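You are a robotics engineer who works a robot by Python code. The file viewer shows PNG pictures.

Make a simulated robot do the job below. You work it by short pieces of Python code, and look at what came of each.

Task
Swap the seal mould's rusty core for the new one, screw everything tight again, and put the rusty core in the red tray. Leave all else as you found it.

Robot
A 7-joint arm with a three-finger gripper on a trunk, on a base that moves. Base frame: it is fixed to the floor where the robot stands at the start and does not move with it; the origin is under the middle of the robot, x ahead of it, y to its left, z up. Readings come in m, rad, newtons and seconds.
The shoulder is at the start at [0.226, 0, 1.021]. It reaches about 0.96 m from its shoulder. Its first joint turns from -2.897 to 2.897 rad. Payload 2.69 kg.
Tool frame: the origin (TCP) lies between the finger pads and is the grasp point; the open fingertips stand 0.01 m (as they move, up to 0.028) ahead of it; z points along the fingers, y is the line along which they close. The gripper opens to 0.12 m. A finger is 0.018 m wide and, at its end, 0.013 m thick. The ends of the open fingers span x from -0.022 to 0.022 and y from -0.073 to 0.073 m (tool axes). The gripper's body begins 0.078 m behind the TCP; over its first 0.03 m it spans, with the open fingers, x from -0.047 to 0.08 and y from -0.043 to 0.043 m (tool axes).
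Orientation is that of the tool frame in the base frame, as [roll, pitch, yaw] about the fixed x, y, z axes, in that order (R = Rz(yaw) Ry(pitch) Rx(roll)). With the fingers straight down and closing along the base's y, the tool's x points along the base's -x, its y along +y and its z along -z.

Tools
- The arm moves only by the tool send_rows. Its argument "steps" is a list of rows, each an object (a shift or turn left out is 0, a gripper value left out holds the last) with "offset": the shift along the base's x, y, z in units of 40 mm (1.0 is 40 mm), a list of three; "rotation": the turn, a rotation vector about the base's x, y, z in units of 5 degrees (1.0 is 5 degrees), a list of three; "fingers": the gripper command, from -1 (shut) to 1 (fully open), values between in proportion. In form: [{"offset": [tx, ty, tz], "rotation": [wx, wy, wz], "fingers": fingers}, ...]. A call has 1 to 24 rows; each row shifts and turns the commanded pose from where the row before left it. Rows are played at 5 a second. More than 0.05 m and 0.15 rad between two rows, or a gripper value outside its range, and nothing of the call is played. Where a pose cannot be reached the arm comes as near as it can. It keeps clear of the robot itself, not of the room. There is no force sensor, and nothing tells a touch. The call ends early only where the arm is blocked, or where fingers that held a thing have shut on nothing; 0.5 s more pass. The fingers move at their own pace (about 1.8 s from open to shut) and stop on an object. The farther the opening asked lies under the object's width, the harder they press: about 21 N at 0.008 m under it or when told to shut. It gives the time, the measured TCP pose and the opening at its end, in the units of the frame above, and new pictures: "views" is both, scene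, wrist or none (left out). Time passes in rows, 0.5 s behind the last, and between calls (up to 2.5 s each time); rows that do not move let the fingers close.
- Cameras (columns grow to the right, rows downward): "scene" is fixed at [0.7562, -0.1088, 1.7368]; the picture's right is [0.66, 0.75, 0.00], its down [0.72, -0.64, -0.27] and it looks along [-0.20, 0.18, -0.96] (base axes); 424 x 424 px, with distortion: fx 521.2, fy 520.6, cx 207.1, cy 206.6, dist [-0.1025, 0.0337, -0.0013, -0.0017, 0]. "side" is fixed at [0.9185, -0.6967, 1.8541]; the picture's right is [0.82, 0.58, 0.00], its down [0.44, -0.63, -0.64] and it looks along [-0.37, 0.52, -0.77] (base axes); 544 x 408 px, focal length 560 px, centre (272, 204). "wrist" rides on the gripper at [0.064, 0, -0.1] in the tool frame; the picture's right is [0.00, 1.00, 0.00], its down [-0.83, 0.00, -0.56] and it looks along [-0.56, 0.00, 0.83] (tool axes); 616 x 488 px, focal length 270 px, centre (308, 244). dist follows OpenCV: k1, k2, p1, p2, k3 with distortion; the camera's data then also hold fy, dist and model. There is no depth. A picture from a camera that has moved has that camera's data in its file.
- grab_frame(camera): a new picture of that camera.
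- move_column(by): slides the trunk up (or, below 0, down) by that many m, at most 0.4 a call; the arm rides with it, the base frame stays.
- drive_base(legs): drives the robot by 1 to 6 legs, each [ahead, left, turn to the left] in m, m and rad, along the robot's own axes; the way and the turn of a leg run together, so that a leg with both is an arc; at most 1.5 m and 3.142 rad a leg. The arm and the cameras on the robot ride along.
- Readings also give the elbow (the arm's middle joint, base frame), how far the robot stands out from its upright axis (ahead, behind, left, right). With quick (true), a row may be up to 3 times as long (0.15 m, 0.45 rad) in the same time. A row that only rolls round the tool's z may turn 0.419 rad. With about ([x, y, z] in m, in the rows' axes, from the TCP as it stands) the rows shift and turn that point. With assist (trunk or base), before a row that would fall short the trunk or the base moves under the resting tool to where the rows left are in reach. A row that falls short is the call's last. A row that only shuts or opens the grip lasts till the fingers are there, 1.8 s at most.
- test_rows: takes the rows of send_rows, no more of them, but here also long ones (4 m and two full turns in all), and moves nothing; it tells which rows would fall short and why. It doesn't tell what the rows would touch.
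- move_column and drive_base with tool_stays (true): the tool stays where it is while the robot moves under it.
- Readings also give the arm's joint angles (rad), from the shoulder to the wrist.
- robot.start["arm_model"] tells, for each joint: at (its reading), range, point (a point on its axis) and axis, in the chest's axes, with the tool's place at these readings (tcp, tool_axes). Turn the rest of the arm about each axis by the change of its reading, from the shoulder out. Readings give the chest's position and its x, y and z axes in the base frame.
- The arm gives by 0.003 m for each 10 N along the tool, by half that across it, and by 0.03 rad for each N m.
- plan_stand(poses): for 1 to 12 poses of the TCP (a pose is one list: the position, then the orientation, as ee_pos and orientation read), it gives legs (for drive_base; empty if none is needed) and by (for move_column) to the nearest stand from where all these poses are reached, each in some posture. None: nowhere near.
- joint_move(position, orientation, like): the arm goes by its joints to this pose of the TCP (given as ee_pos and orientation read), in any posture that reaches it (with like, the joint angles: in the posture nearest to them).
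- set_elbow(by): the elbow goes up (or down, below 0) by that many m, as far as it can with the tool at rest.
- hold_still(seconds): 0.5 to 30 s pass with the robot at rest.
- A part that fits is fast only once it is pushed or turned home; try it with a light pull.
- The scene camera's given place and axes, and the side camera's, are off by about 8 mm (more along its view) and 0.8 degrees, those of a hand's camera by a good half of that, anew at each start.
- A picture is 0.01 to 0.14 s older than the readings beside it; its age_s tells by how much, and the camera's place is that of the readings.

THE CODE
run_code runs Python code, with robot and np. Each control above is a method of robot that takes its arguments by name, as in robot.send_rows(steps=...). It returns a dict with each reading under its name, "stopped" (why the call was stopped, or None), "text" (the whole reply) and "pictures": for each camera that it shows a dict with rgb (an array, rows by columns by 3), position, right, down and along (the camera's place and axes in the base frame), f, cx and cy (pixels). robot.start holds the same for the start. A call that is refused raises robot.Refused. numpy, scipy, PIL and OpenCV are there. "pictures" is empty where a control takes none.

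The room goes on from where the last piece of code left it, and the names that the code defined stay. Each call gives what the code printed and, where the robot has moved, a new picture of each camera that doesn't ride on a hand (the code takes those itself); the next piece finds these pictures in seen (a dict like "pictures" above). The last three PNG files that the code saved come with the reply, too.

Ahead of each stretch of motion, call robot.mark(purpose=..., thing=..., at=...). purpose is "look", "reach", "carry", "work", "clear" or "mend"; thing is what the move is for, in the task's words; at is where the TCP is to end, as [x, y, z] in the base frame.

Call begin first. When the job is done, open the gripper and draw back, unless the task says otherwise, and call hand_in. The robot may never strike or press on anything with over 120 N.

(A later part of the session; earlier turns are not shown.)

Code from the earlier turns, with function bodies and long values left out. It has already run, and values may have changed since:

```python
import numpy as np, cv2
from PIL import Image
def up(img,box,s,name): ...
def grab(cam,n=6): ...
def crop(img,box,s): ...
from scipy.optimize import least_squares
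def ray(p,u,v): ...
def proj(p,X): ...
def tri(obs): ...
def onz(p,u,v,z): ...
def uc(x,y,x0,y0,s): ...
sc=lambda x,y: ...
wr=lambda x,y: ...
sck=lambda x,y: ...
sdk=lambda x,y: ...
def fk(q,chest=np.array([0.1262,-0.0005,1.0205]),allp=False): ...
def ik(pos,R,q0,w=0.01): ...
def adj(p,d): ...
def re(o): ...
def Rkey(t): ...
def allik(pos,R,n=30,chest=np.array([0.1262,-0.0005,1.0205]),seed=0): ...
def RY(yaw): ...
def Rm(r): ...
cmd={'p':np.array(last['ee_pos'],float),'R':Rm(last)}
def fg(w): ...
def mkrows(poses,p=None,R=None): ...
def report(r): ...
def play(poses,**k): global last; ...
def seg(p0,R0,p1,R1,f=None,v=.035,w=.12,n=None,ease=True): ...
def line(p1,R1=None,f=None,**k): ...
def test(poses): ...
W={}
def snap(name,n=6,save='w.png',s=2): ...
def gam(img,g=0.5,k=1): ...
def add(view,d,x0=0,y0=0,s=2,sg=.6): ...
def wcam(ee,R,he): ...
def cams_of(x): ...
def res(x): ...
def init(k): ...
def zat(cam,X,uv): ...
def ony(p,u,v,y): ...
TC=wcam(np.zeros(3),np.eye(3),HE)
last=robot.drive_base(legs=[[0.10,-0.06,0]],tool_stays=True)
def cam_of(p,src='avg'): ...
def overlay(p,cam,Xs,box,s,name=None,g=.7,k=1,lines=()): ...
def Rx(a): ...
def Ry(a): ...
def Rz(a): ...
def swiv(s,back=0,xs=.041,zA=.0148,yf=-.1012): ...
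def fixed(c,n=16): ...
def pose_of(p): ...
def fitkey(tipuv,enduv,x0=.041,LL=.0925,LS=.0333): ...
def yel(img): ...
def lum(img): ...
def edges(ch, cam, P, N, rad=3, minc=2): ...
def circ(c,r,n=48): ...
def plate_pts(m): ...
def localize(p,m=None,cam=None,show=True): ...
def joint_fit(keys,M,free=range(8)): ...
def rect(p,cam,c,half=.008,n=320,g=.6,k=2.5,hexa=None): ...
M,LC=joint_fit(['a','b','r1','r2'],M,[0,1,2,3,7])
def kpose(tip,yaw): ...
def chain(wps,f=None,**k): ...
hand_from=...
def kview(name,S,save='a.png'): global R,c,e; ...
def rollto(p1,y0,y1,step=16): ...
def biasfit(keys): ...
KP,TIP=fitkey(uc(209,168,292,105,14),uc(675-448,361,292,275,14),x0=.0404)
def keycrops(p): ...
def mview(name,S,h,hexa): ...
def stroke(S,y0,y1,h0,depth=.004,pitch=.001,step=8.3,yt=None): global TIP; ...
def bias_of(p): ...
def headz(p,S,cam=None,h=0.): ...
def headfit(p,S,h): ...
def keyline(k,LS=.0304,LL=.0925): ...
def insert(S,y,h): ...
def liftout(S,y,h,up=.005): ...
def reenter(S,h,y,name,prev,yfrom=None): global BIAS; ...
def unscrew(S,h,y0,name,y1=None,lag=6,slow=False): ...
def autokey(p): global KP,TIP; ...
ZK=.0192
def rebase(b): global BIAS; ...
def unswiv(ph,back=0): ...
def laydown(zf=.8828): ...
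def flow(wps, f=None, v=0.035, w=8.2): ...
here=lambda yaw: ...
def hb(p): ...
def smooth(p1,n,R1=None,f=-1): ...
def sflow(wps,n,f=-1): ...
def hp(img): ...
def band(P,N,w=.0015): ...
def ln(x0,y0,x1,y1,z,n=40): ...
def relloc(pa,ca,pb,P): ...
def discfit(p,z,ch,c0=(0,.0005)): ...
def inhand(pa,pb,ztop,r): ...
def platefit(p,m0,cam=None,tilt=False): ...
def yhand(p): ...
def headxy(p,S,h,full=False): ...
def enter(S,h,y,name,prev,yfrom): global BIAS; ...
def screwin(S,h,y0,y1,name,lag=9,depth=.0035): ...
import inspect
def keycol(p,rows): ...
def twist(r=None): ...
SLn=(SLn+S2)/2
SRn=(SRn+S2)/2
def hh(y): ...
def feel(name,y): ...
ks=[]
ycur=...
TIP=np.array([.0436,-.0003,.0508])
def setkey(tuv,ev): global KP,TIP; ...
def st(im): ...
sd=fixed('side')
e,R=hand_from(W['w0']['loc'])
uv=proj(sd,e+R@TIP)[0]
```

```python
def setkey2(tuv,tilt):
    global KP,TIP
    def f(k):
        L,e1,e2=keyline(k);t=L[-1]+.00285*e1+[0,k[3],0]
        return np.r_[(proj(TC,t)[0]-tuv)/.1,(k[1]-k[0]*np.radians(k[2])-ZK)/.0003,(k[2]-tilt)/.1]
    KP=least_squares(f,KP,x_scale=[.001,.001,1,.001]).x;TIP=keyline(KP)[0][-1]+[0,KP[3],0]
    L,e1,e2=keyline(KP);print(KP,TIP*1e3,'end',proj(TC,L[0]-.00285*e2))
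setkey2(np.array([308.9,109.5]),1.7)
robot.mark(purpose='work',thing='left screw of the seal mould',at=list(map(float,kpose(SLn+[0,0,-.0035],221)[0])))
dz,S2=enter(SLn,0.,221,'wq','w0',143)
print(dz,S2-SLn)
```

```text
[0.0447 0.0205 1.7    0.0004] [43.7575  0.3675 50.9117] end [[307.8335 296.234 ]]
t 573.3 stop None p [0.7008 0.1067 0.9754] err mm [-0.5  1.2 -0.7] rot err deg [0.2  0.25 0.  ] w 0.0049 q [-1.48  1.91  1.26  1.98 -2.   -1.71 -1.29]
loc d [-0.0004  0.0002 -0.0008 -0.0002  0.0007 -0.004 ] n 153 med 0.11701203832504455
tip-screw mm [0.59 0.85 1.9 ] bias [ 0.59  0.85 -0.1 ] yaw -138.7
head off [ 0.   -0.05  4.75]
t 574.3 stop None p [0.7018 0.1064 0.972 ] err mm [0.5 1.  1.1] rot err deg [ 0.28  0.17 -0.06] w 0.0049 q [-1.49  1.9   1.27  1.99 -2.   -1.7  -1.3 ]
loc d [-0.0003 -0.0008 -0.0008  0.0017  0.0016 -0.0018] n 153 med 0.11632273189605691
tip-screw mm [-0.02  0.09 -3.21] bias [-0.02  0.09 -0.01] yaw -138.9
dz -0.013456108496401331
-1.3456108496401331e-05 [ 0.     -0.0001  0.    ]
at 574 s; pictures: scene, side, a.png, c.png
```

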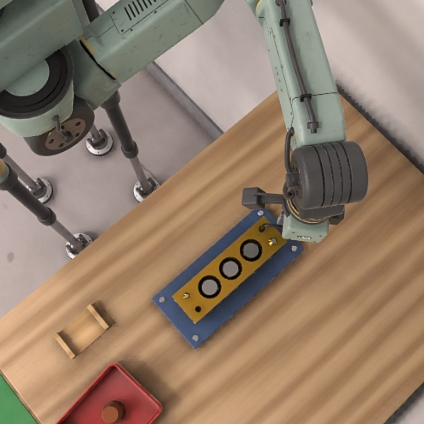

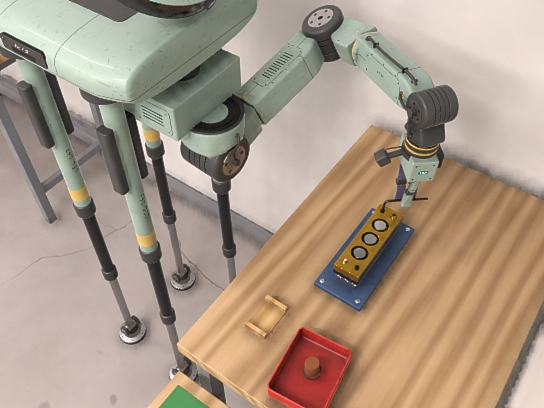

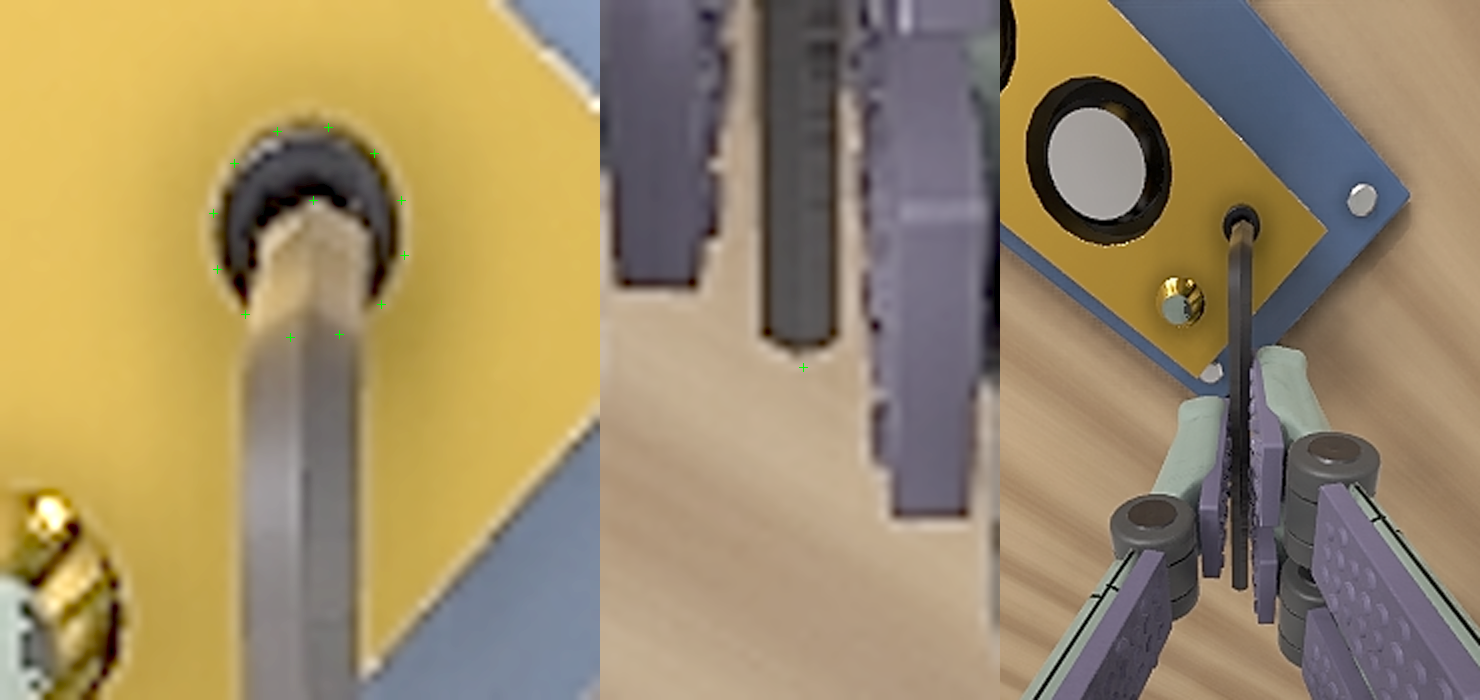

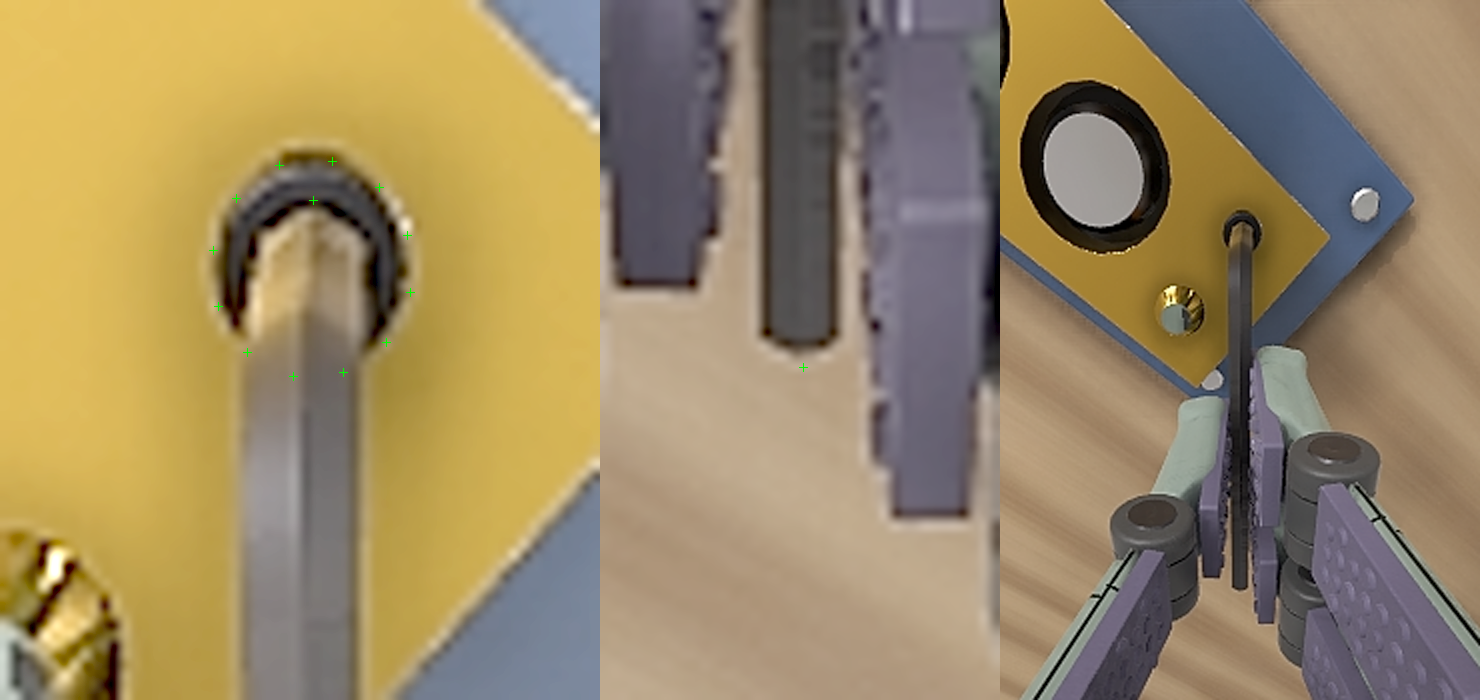

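```python
h0=0.;y0=221;ycur=221;ks=[]
def hh(y):return max(h0+.001*(y-y0)/360,-.0003)
yn=131
while yn>=-22:
    play(stroke(SLn,ycur,yn,hh(ycur),depth=.0035,yt=-.0003));ycur=yn;ks.append('w1_%d'%yn)
    feel('w1_%d'%yn,yn)
    w=last['width']
    if w>.0068 or twist()>1.6 or last['stopped'] or len(ks)>=5:break
    yn=ycur-(40 if w<.0054 else 24 if w<.006 else 14 if w<.0064 else 8)
kview('w1e',SLn+[0,0,hh(ycur)])
Image.fromarray(np.hstack([gam(crop(W[k]['rgb'],(289,98,319,133),10),.55,1.8) for k in ks])).save('b.png')
```

```text
t 576.9 stop None p [0.6983 0.0461 0.9719] err mm [1.5 2.  1.6] rot err deg [ 0.41 -0.29  1.01] w 0.0058 q [-1.37  1.84  1.2   2.07 -1.98 -1.75  0.05]
loc d [-0.0021  0.     -0.0004 -0.0007  0.011  -0.005 ] n 235 med 0.13637919444383867
>>> y 131 lag 1.28 twist 1.01 w 0.0058 bias [1.05 1.35 1.29] tool [ 0.29  1.7  -1.27]
t 578.1 stop None p [0.6848 0.0374 0.9727] err mm [3.8 2.1 2.4] rot err deg [ 0.2  -0.81  1.12] w 0.0066 q [-1.39  1.83  1.17  2.13 -1.99 -1.75  0.43]
loc d [-0.0023  0.0004  0.0004 -0.0001  0.014  -0.0089] n 161 med 0.12530879647123286
>>> y 107 lag 1.66 twist 1.12 w 0.0066 bias [2.74 1.3  1.47] tool [ 0.36  3.03 -1.42]
t 578.6 stop None p [0.6786 0.0354 0.9728] err mm [3.6 1.5 2.5] rot err deg [-0.09 -0.81  1.38] w 0.0066 q [-1.39  1.8   1.15  2.14 -1.99 -1.77  0.54]
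loc d [-0.0002  0.0009  0.0005  0.0022  0.0057 -0.0139] n 151 med 0.12524717502845065
>>> y 99 lag 1.81 twist 1.38 w 0.0066 bias [3.35 1.09 1.76] tool [ 0.44  3.51 -1.74]
t 579.1 stop None p [0.6739 0.0355 0.9716] err mm [4.9 2.2 1.3] rot err deg [-0.09 -0.78  1.3 ] w 0.0072 q [-1.42  1.84  1.16  2.16 -2.01 -1.73  0.7 ]
loc d [-0.0002  0.0022  0.0005  0.0014  0.0004 -0.0125] n 136 med 0.1347341702546195
>>> y 91 lag 1.50 twist 1.30 w 0.0072 bias [4.02 0.65 1.77] tool [ 0.47  4.05 -1.76]
loc d [-0.0002  0.0022  0.0005  0.0012  0.0003 -0.0125] n 135 med 0.12969175561048807
tip-screw mm [ 4.03  0.65 -1.73] bias [4.03 0.65 1.79] yaw 92.5
at 579 s; pictures: scene, side, a.png, b.png
```

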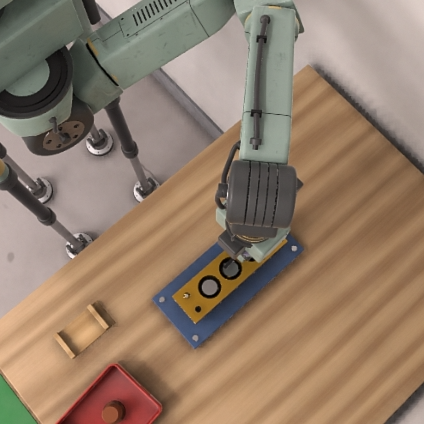

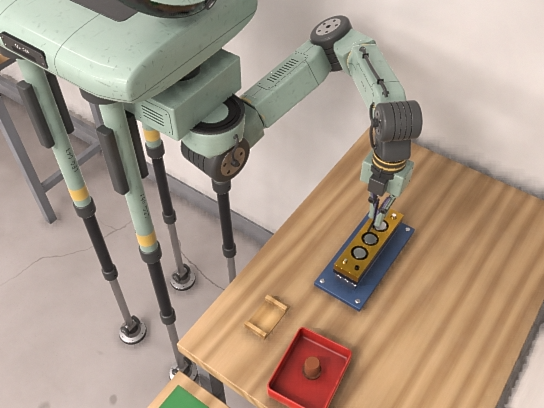

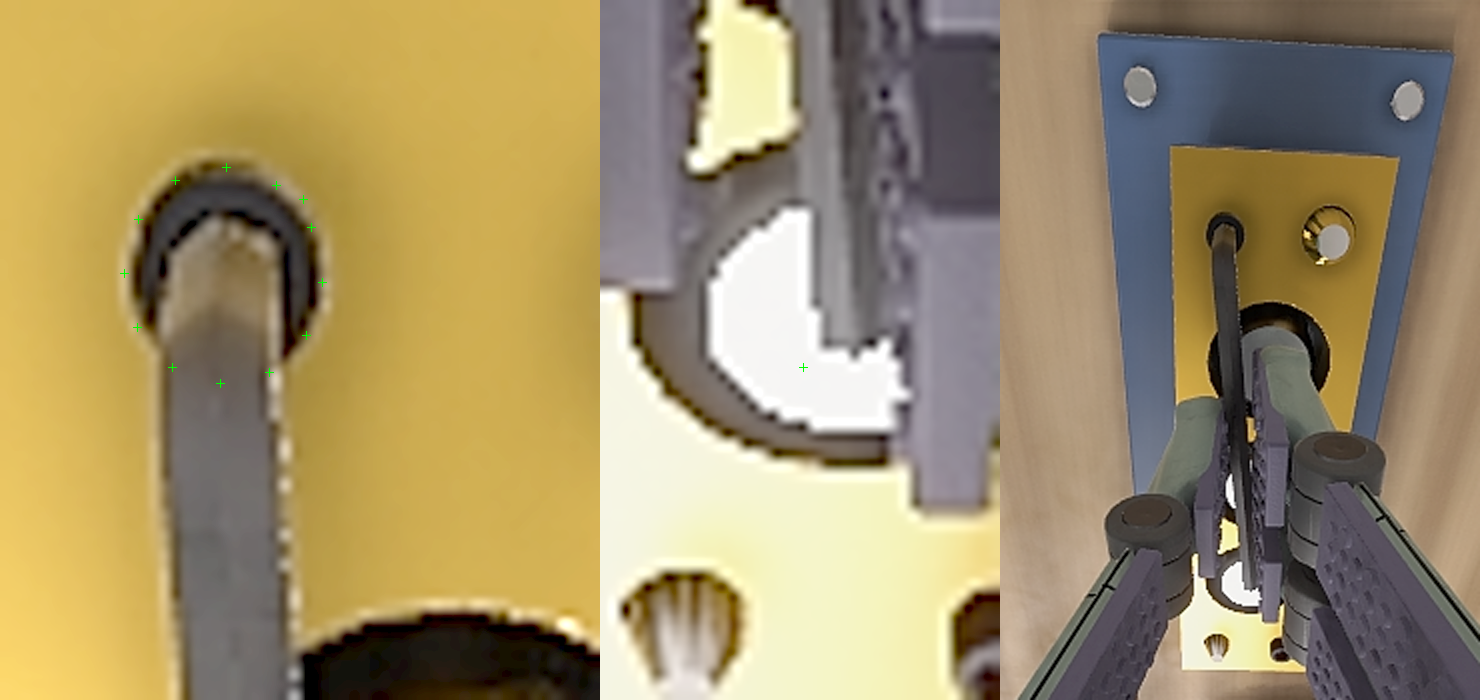

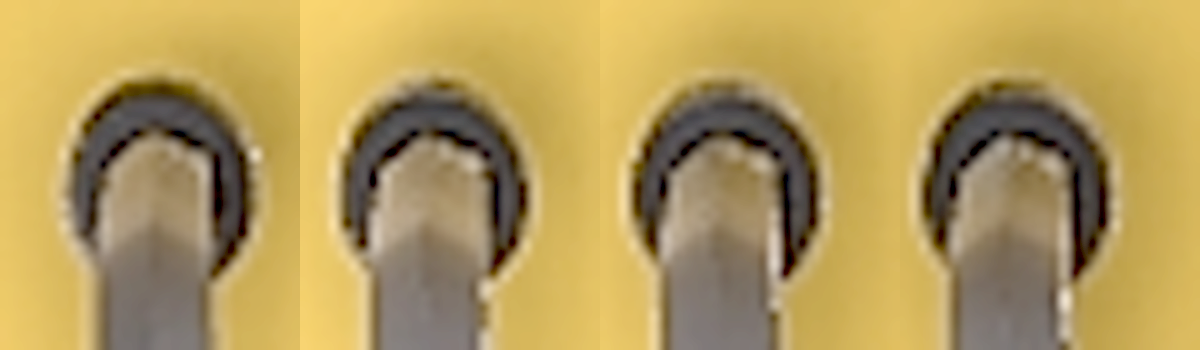

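```python
TIP=np.array([.0434,-.0002,.0514])
play([kpose(SLn+[0,0,-.0033],98),kpose(SLn+[0,0,-.003],104)]+liftout(SLn,105,-.0001,up=.007)+[kpose(SLn+[0,0,.014],102)])
robot.mark(purpose='carry',thing='hex key back to its rack',at=[.5772,-.240,.8828])
if not last['stopped'] and last['width']>.004:
    g=unswiv(90,.004)
    play(rollto(np.r_[g[0][:2],.987],102,0),quick=True)
    hL=mview('x0',SLn,0.,107)
    hR=headz(W['x0'],SRn,h=0.)
    Image.fromarray(np.hstack([rect(W['x0'],W['x0']['loc'],SRn+[0,0,hR-.0003],n=488,hexa=12),W['x0']['rgb'].astype(np.uint8)])).save('a.png')
    print(bias_of(W['x0']))
```

```text
t 580.8 stop None p [0.6775 0.0356 0.9897] err mm [0.2 0.9 1.1] rot err deg [-0.09 -0.41  0.04] w 0.0049 q [-1.41  1.88  1.15  2.11 -2.06 -1.74  0.55]
t 582.8 stop None p [0.6146 0.1018 0.9878] err mm [-0.5 -0.3  0.8] rot err deg [-0.03 -0.    0.17] w 0.0049 q [-1.68  1.82  1.08  2.2  -2.07 -1.8   2.49]
loc d [-0.0008 -0.0003  0.0002 -0.0003  0.0066 -0.0028] n 191 med 0.13609829933405831
rise -0.10 side 0.05 tan 0.17 n 36 med 0.12
numpy/_core/fromnumeric.py:3860: RuntimeWarning: Mean of empty slice.
  return _methods._mean(a, axis=axis, dtype=dtype,
numpy/_core/_methods.py:144: RuntimeWarning: invalid value encountered in scalar divide
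  ret = ret.dtype.type(ret / rcount)
rise 0.00 side 0.00 tan 1.13 n 0 med nan
[-0.0005 -0.0002  0.0003]
at 583 s; pictures: scene, side, b.png, a.png
```

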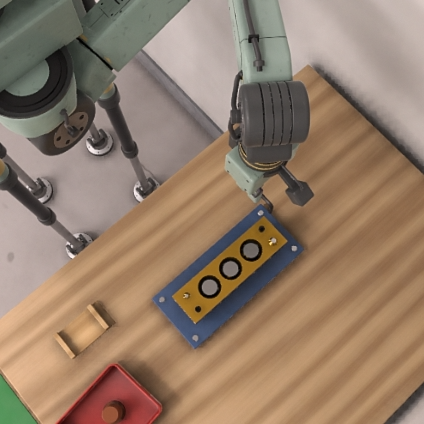

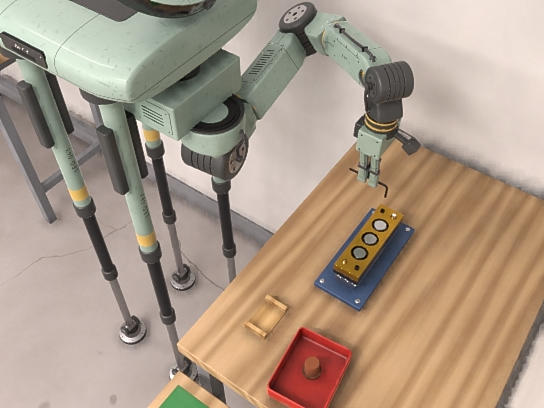

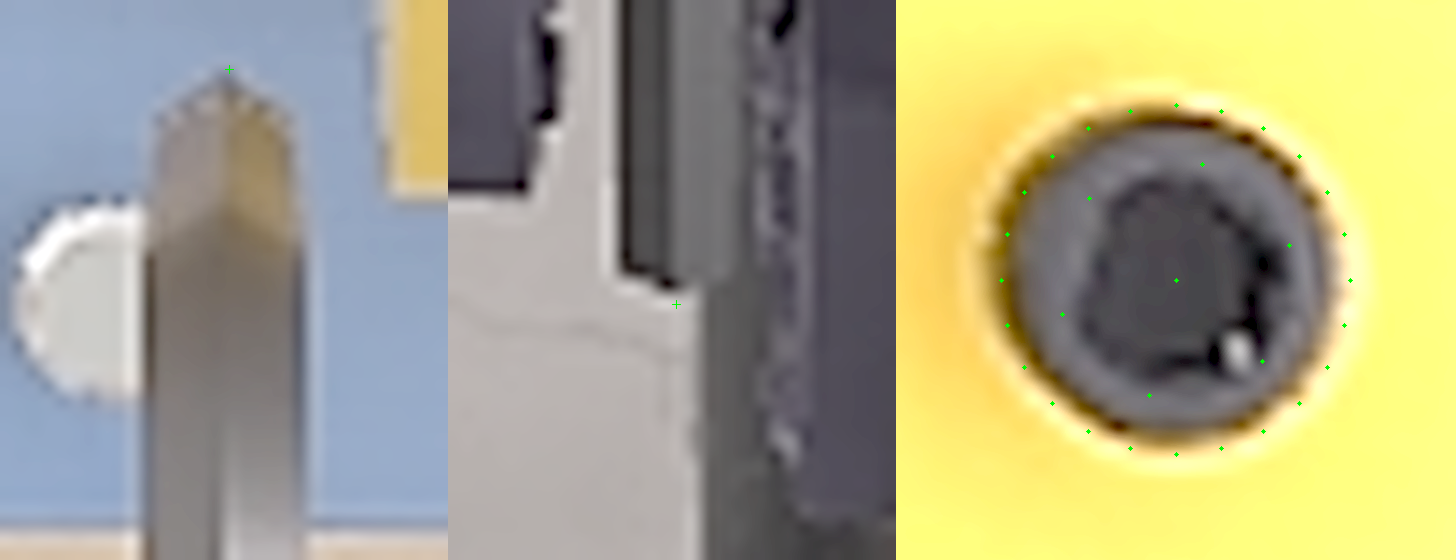

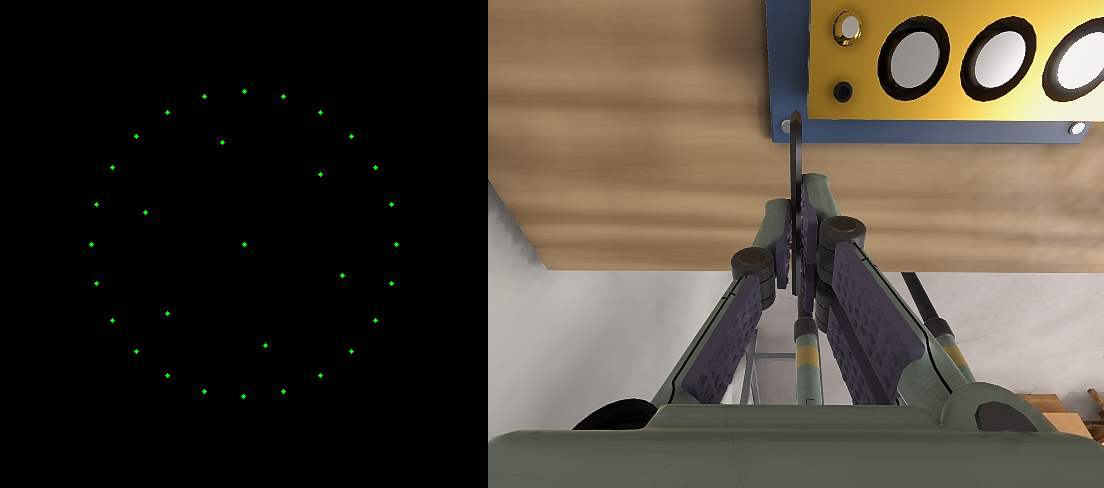

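```python
setkey2(np.array([307.7,109.7]),2.5)
def unswiv(ph,back=0):
    a=np.radians(ph);A=np.array([.6585,M[1]+.098-.024*np.cos(a)+.0026*np.sin(a)+back,M[2]+.024*np.sin(a)+.0026*np.cos(a)])
    return (A-RY(0)@np.array([TIP[0],0,KP[1]]),RY(0),-1)
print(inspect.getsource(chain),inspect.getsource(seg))
rebase(bias_of(W['x0']))
ps=chain([unswiv(90,.002)],v=.012,ease=False)+[unswiv(a) for a in np.linspace(90,35,9)]
a=ps[-1][0]
ps+=[(a+[0,-.001,.008],RY(0),-1),(a+[-.008,-.008,.018],RY(0),-1),(a+[-.022,-.03,.02],RY(-5),-1)]
print(len(ps),[p[0].round(4) for p in ps])
Image.fromarray(np.hstack([W[k]['rgb'].astype(np.uint8)[:, 100:516] for k in('u1','u2','u3','u4')])).save('a.png')
for k in('u1','u2','u3','u4'):print(k,hand_from(W[k])[0])
```

```text
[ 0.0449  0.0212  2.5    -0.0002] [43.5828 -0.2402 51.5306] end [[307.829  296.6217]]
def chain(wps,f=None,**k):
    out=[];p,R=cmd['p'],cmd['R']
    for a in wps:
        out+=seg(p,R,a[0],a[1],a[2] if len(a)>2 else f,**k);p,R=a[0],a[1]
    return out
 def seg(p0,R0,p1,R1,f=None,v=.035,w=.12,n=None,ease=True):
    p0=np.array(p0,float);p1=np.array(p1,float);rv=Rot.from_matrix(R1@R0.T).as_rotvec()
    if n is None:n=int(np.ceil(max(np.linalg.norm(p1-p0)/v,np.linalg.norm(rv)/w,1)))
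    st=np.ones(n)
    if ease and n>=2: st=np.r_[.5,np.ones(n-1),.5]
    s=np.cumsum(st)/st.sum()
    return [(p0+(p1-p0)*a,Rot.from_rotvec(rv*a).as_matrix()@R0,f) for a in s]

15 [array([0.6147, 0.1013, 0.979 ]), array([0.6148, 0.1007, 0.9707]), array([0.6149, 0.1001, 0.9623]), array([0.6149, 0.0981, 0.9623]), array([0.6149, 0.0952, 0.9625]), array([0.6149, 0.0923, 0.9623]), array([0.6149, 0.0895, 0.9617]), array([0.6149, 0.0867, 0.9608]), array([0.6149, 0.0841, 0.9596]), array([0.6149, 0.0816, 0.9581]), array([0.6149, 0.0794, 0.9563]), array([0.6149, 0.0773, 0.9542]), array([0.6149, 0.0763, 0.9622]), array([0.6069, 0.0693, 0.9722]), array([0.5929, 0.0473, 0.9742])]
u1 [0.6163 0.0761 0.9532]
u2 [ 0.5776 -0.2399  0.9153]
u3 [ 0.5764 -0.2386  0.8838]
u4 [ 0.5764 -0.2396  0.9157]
at 583 s; pictures: a.png
```

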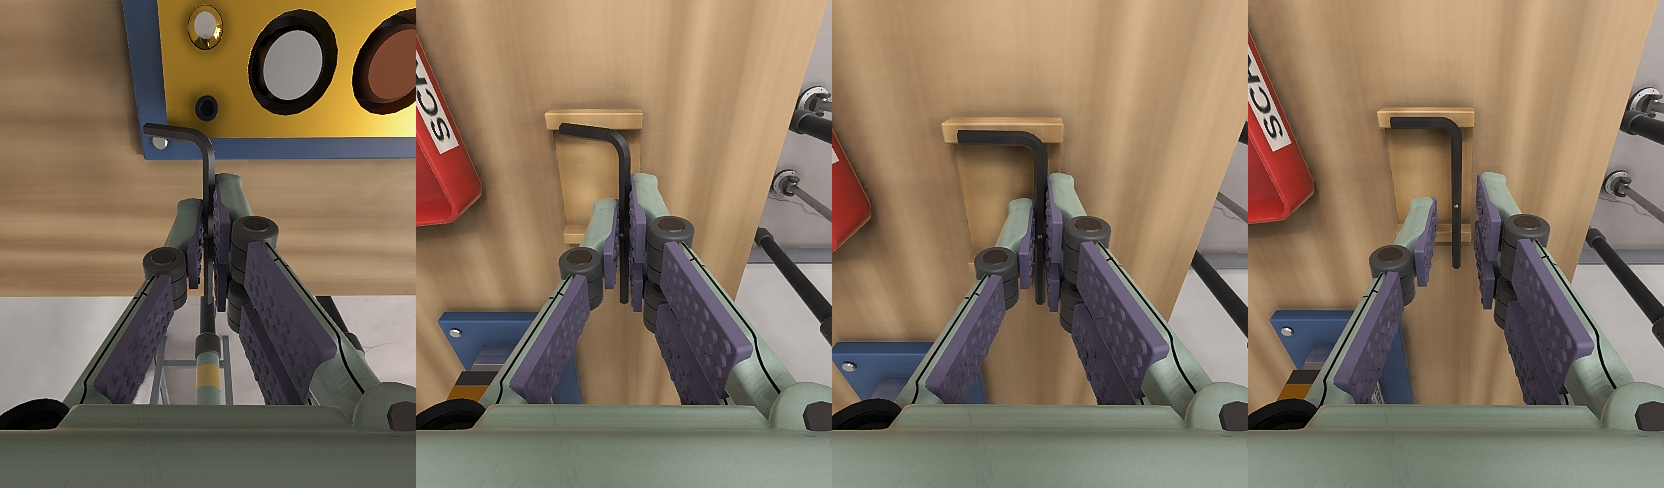

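```python
ps2=seg(ps[-1][0],RY(-5),[.5772,-.2408,.917],RY(-90),-1,v=.03,w=.13)
print(len(ps2))
try:
    print(test([ps[2],ps[7],ps[11]]+ps[12:]+ps2))
except Exception as ex:print(ex)
```

```text
13
every row is in reach
True
at 583 s; pictures: scene, side
```

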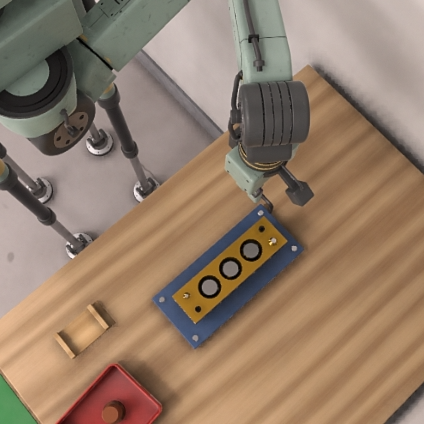

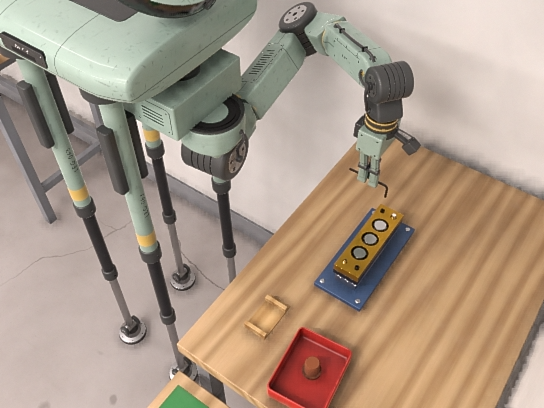

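```python
play(ps[:12])
snap('x1',n=4,save=None)
Image.fromarray(np.hstack([gam(crop(W[k]['rgb'],(200,60,400,330),3),.8) for k in('u1','x1')])).save('a.png')
```

```text
t 585.6 stop None p [0.6155 0.0766 0.955 ] err mm [ 0.6 -0.7  0.8] rot err deg [-0.09 -0.    0.17] w 0.0052 q [-1.65  1.8   1.14  2.29 -2.04 -1.73  2.41]
at 586 s; pictures: scene, side, a.png
```

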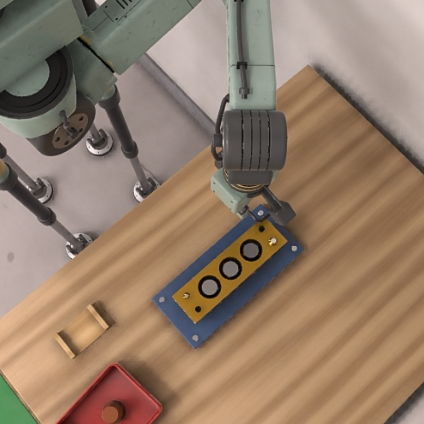

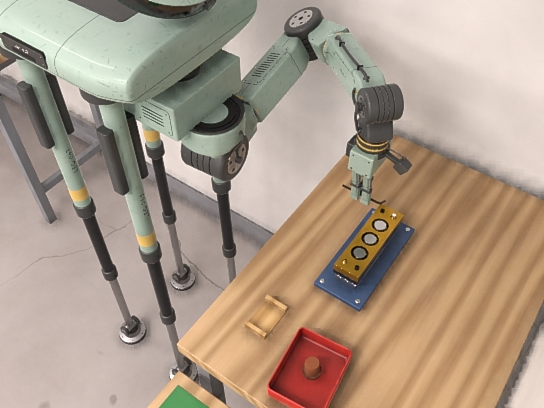

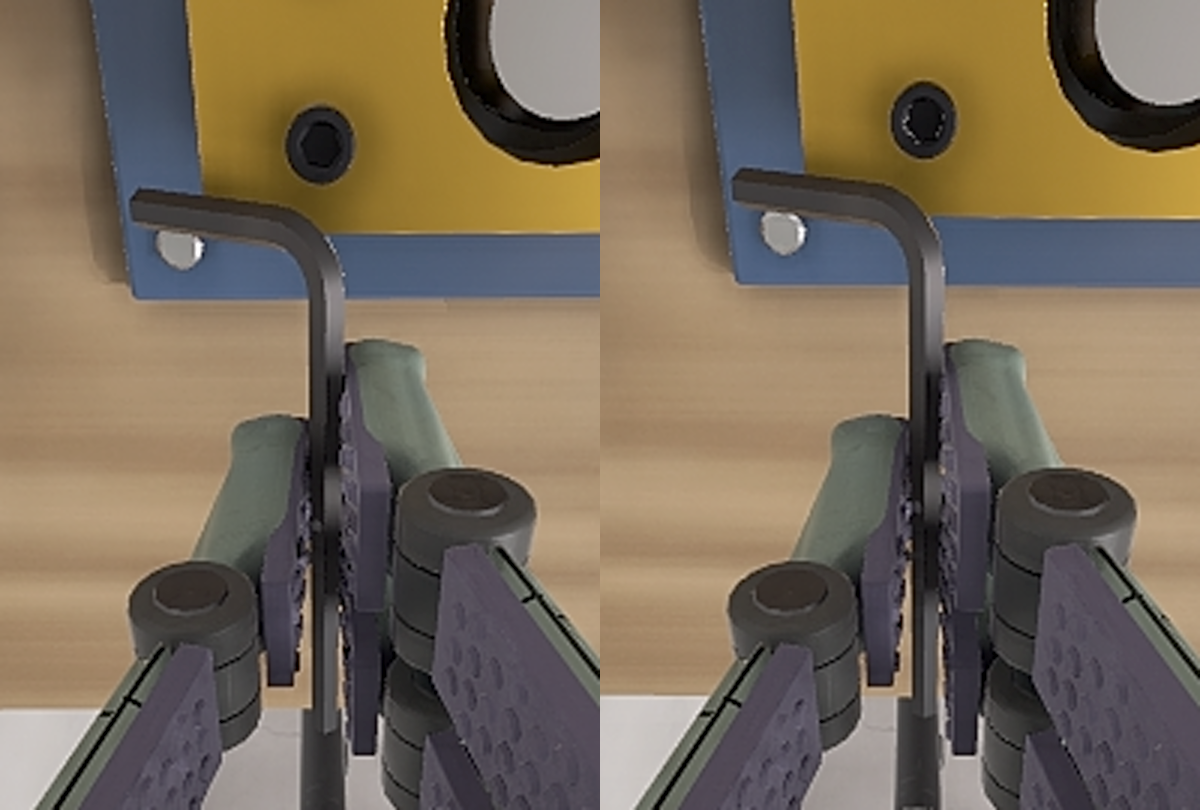

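```python
play(ps[12:]+ps2)
snap('x2',n=4,save=None)
Image.fromarray(np.hstack([gam(crop(W[k]['rgb'],(200,60,400,330),3),.8) for k in('u2','x2')])).save('a.png')
print(hand_from(W['x2'])[0])
```

```text
t 589.3 stop None p [ 0.577  -0.2422  0.9168] err mm [-0.2 -1.4 -0.2] rot err deg [0.11 0.26 0.05] w 0.0052 q [-0.62  1.8   1.23  2.37 -1.98 -1.64  2.9 ]
[ 0.578  -0.2402  0.9176]
at 589 s; pictures: scene, side, a.png
```

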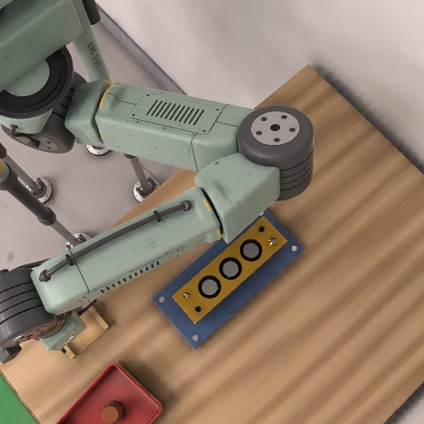

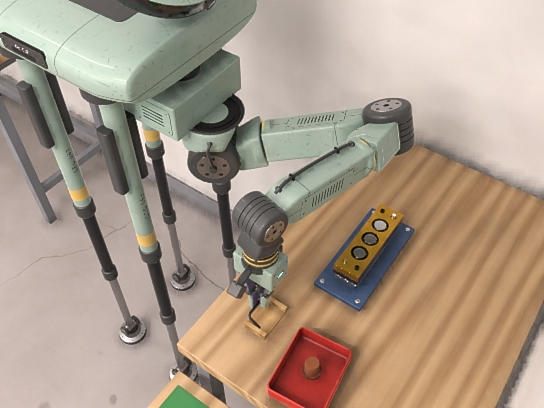

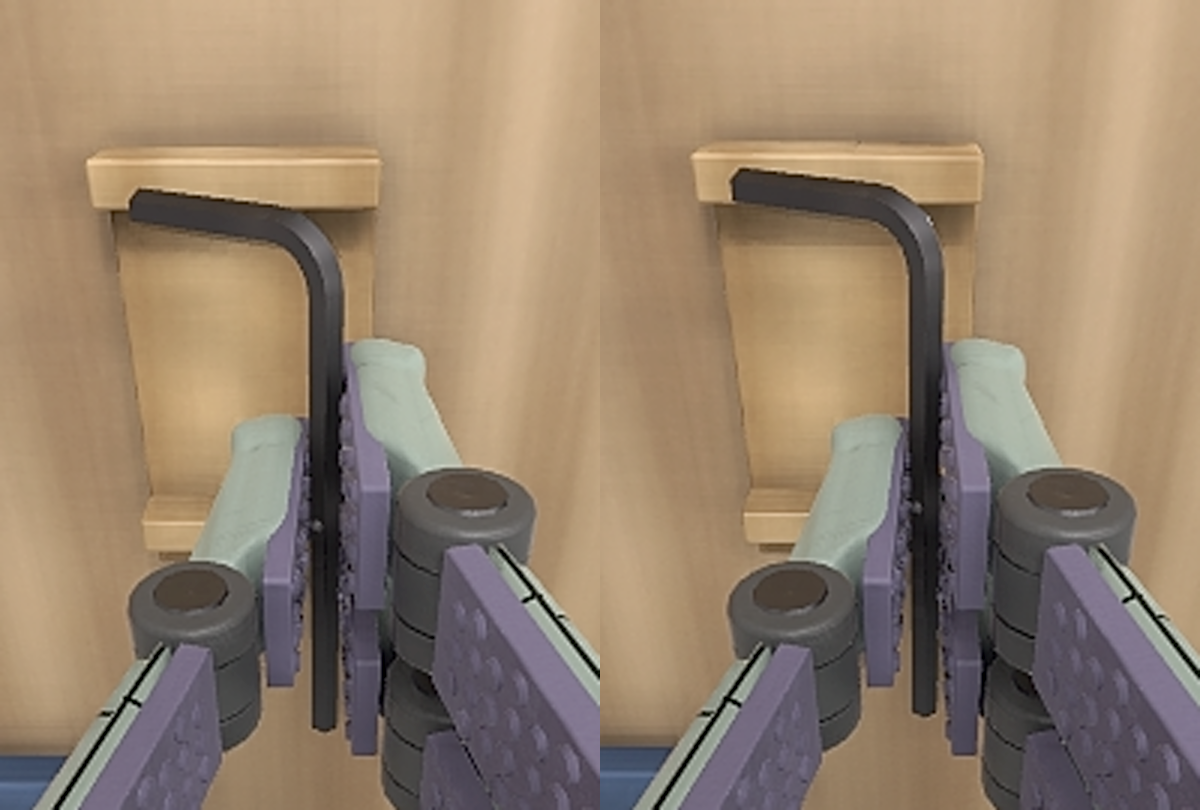

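```python
ps=[(np.array([p[0],-.2403,p[2]]),R_,-1) for p,R_,f_ in laydown(zf=.8833)]
play(ps)
snap('x3',n=4,save=None)
Image.fromarray(np.hstack([gam(crop(W[k]['rgb'],(200,60,400,330),3),.8) for k in('u3','x3')])).save('a.png')
print(hand_from(W['x3'])[0])
```

```text
t 591.0 stop None p [ 0.5783 -0.2406  0.8839] err mm [ 1.1 -0.3  0.6] rot err deg [0.11 0.15 0.05] w 0.0059 q [-0.62  1.76  1.32  2.4  -1.89 -1.6   2.9 ]
[ 0.5787 -0.2383  0.8841]
at 591 s; pictures: scene, side, a.png
```

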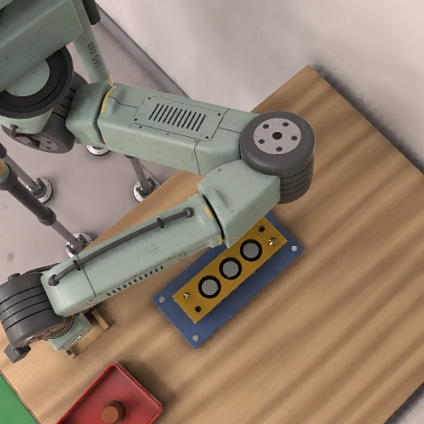

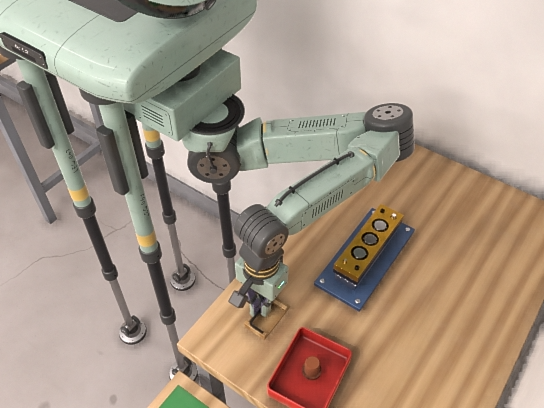

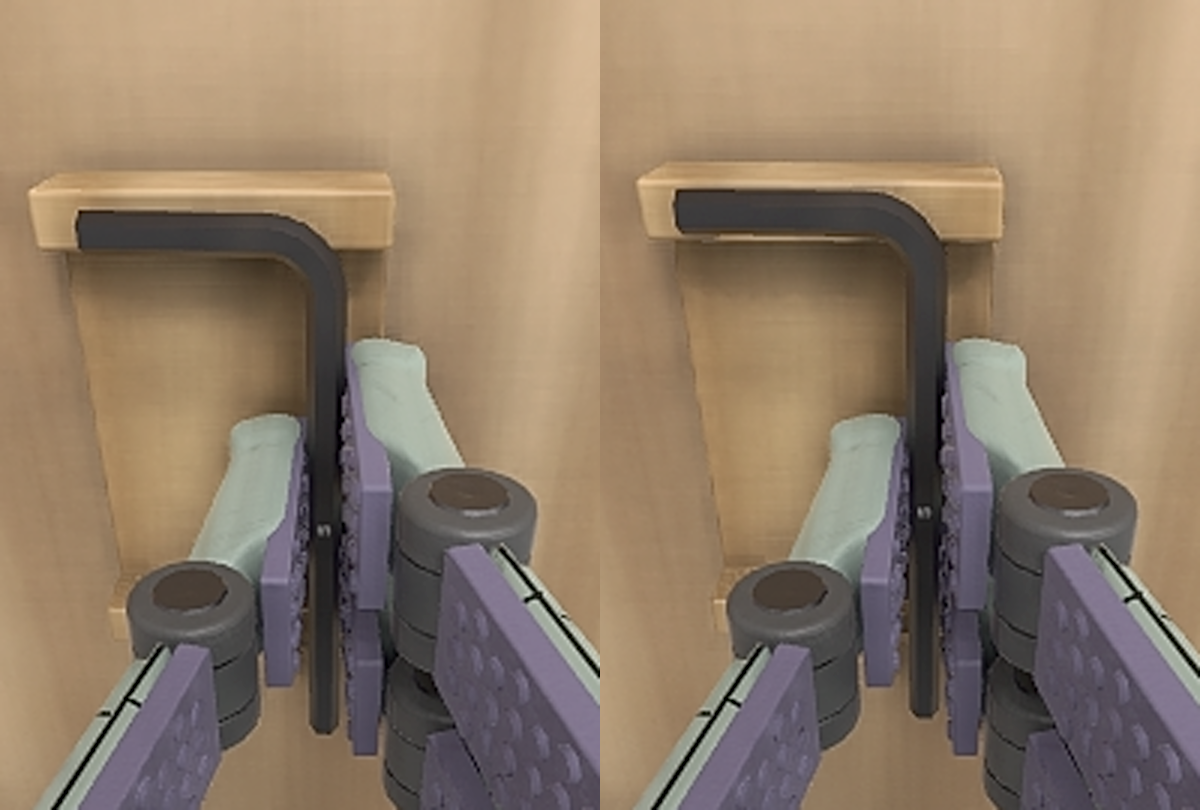

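```python
p=cmd['p'].copy();end=p+[0,.01,.17]
robot.mark(purpose='clear',thing='hex key',at=list(map(float,end)))
ps=[(p,RY(-90),fg(.02)),(p+[0,0,.008],RY(-90),fg(.02)),(p+[0,0,.03],RY(-90),fg(.02)),(p+[0,.002,.065],RY(-88),fg(.04)),(p+[0,.005,.105],RY(-85),fg(.07)),(p+[0,.008,.145],RY(-82),fg(.1)),(end,RY(-80),1)]
if test(ps):
    play(ps)
snap('x4',n=6,save=None)
Image.fromarray(gam(crop(W['x4']['rgb'],(0,0,616,488),2),.9)).save('a.png')
sd=fixed('side');s0=robot.start['pictures']
print(s0.keys())
Image.fromarray(np.hstack([crop(s0['side']['rgb'],(150,170,450,408),2.5 if False else 3),crop(sd['rgb'],(150,170,450,408),3)])).save('b.png')
sc=fixed('scene')
Image.fromarray(np.hstack([crop(s0['scene']['rgb'],(0,0,424,424),2),crop(sc['rgb'],(0,0,424,424),2)])).save('c.png')
```

```text
every row is in reach
t 593.3 stop None p [ 0.577  -0.2291  1.0528] err mm [-0.2  1.2 -0.5] rot err deg [-0.26  0.16 -0.1 ] w 0.1046 q [-0.62  1.92  0.92  2.15 -2.25 -1.85  2.79]
dict_keys(['scene', 'wrist', 'side'])
at 593 s; pictures: scene, side, a.png, b.png, c.png
```

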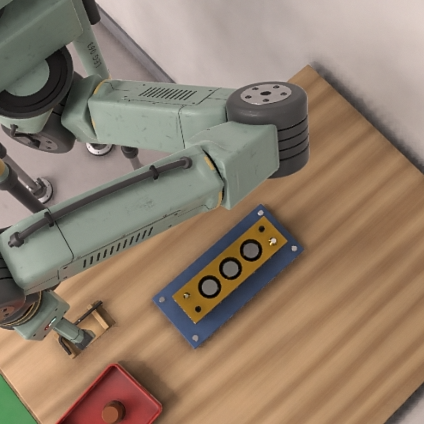

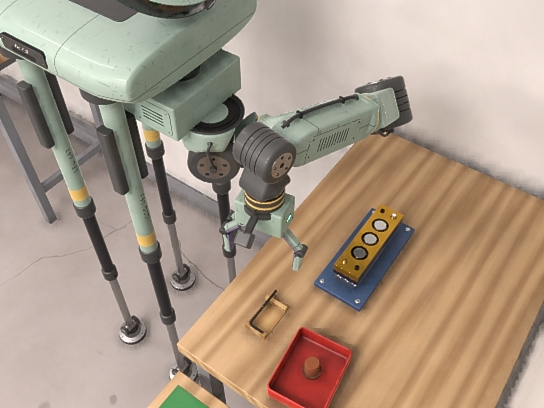

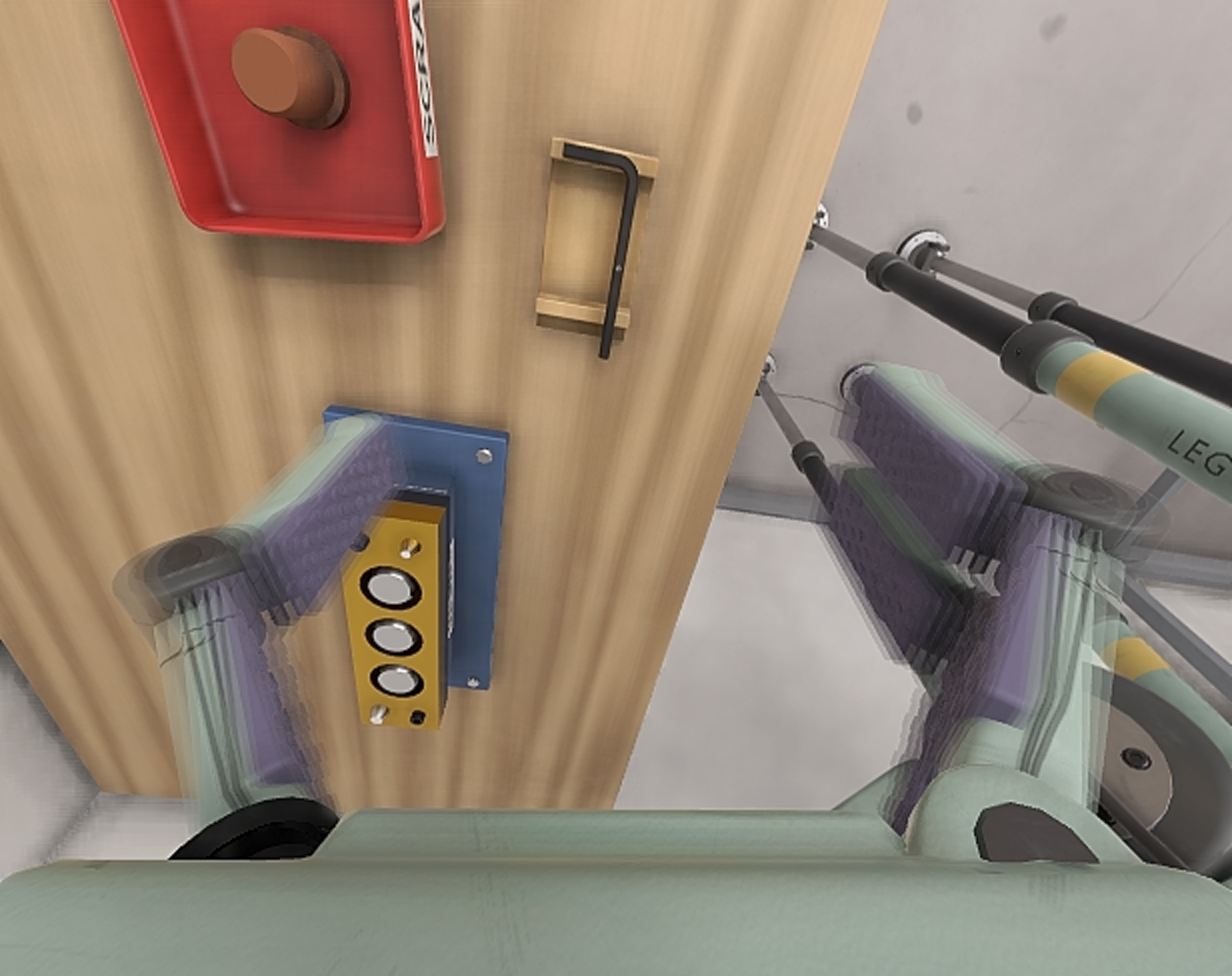

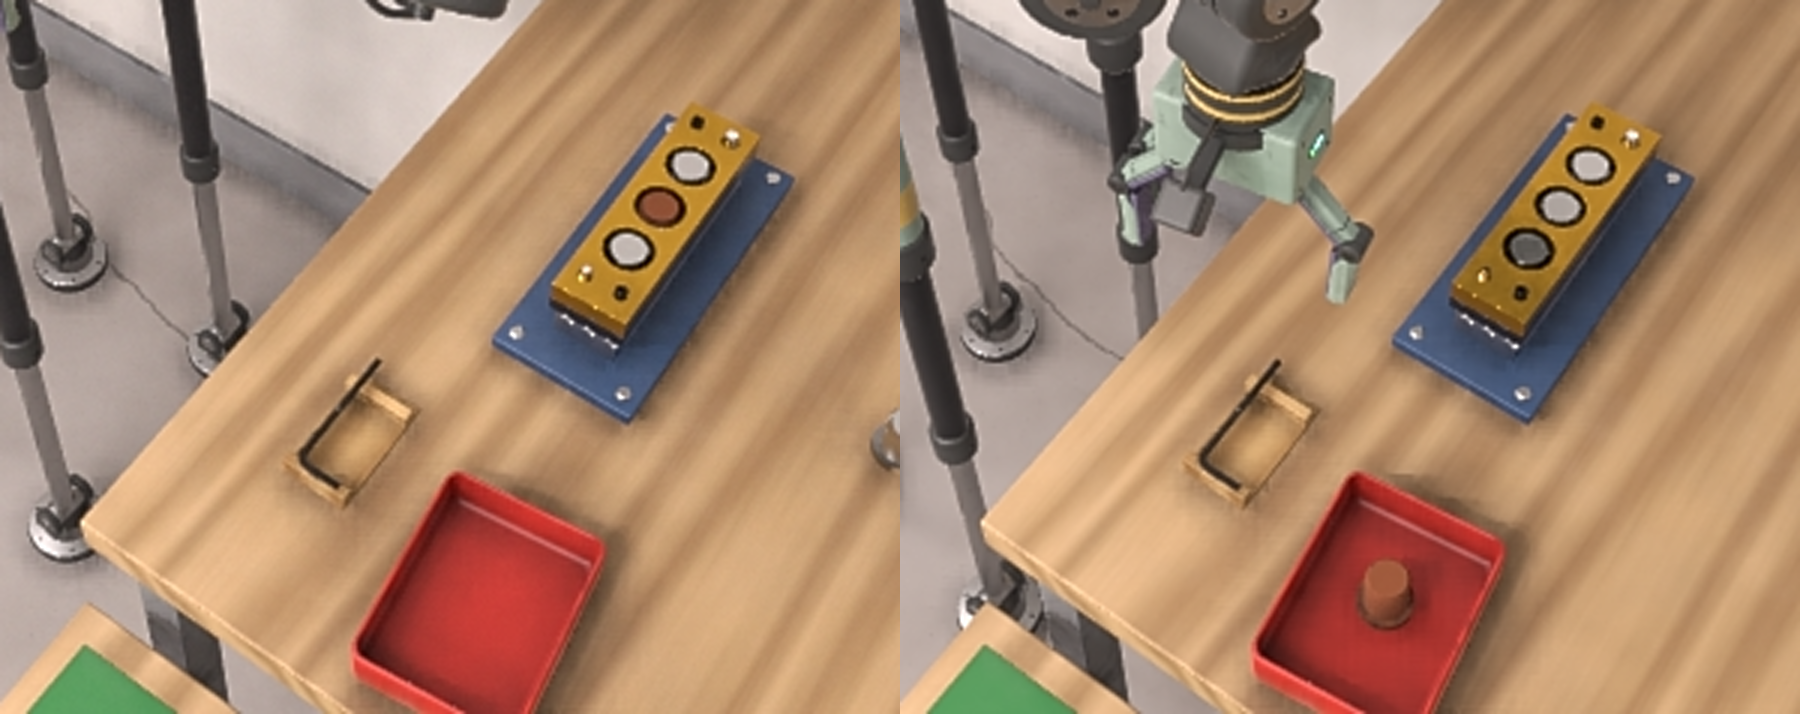

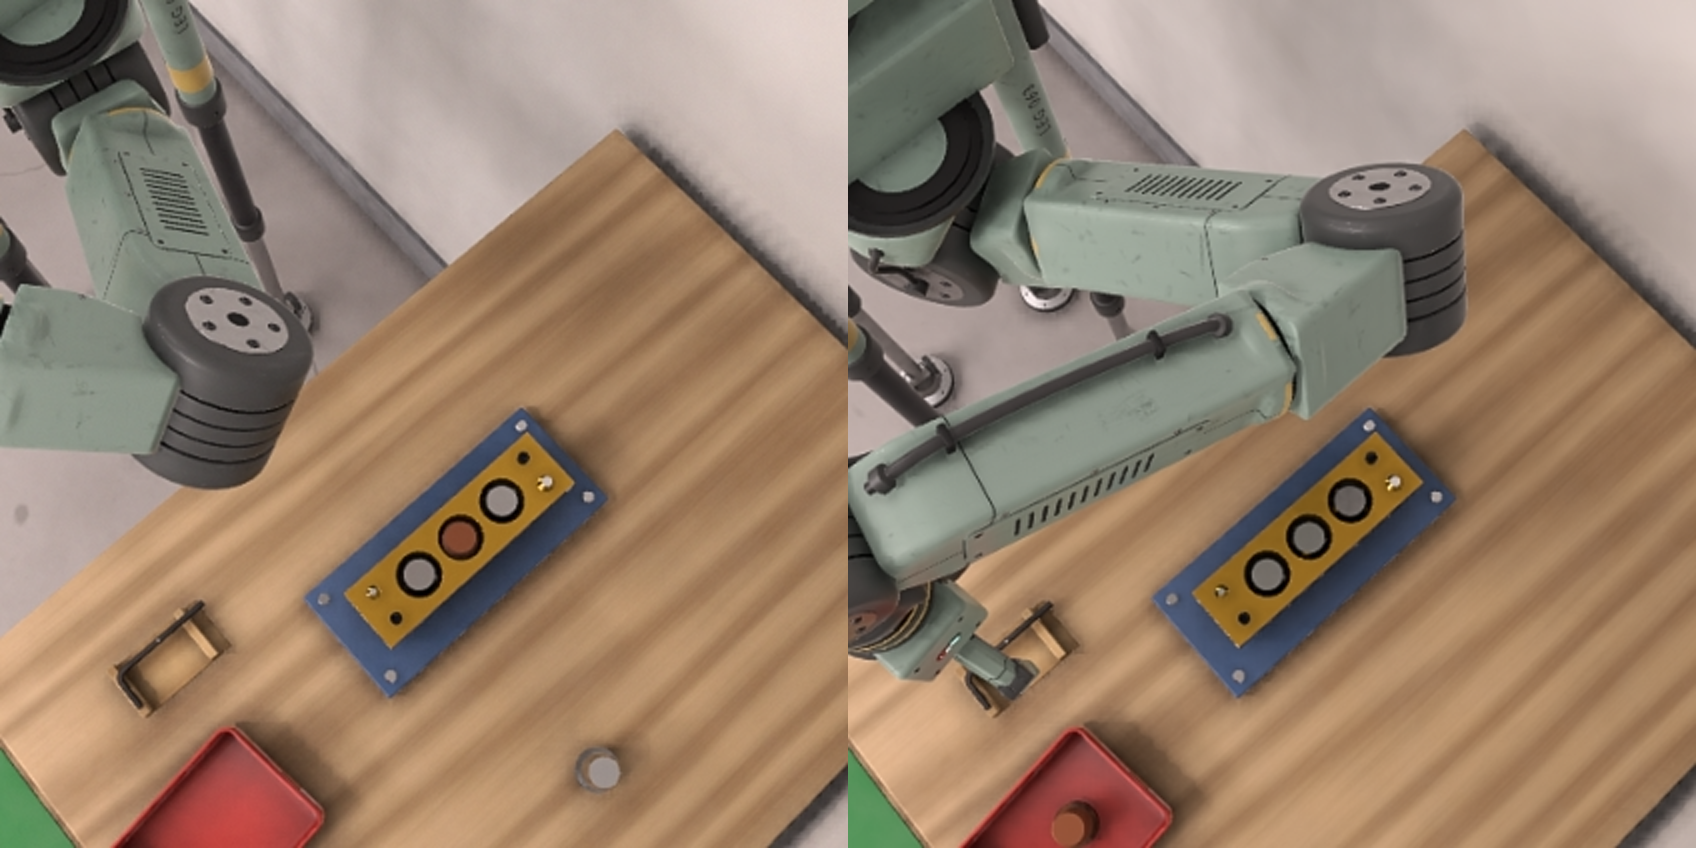

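Request:
hand_in()

```text
Handed in.
```

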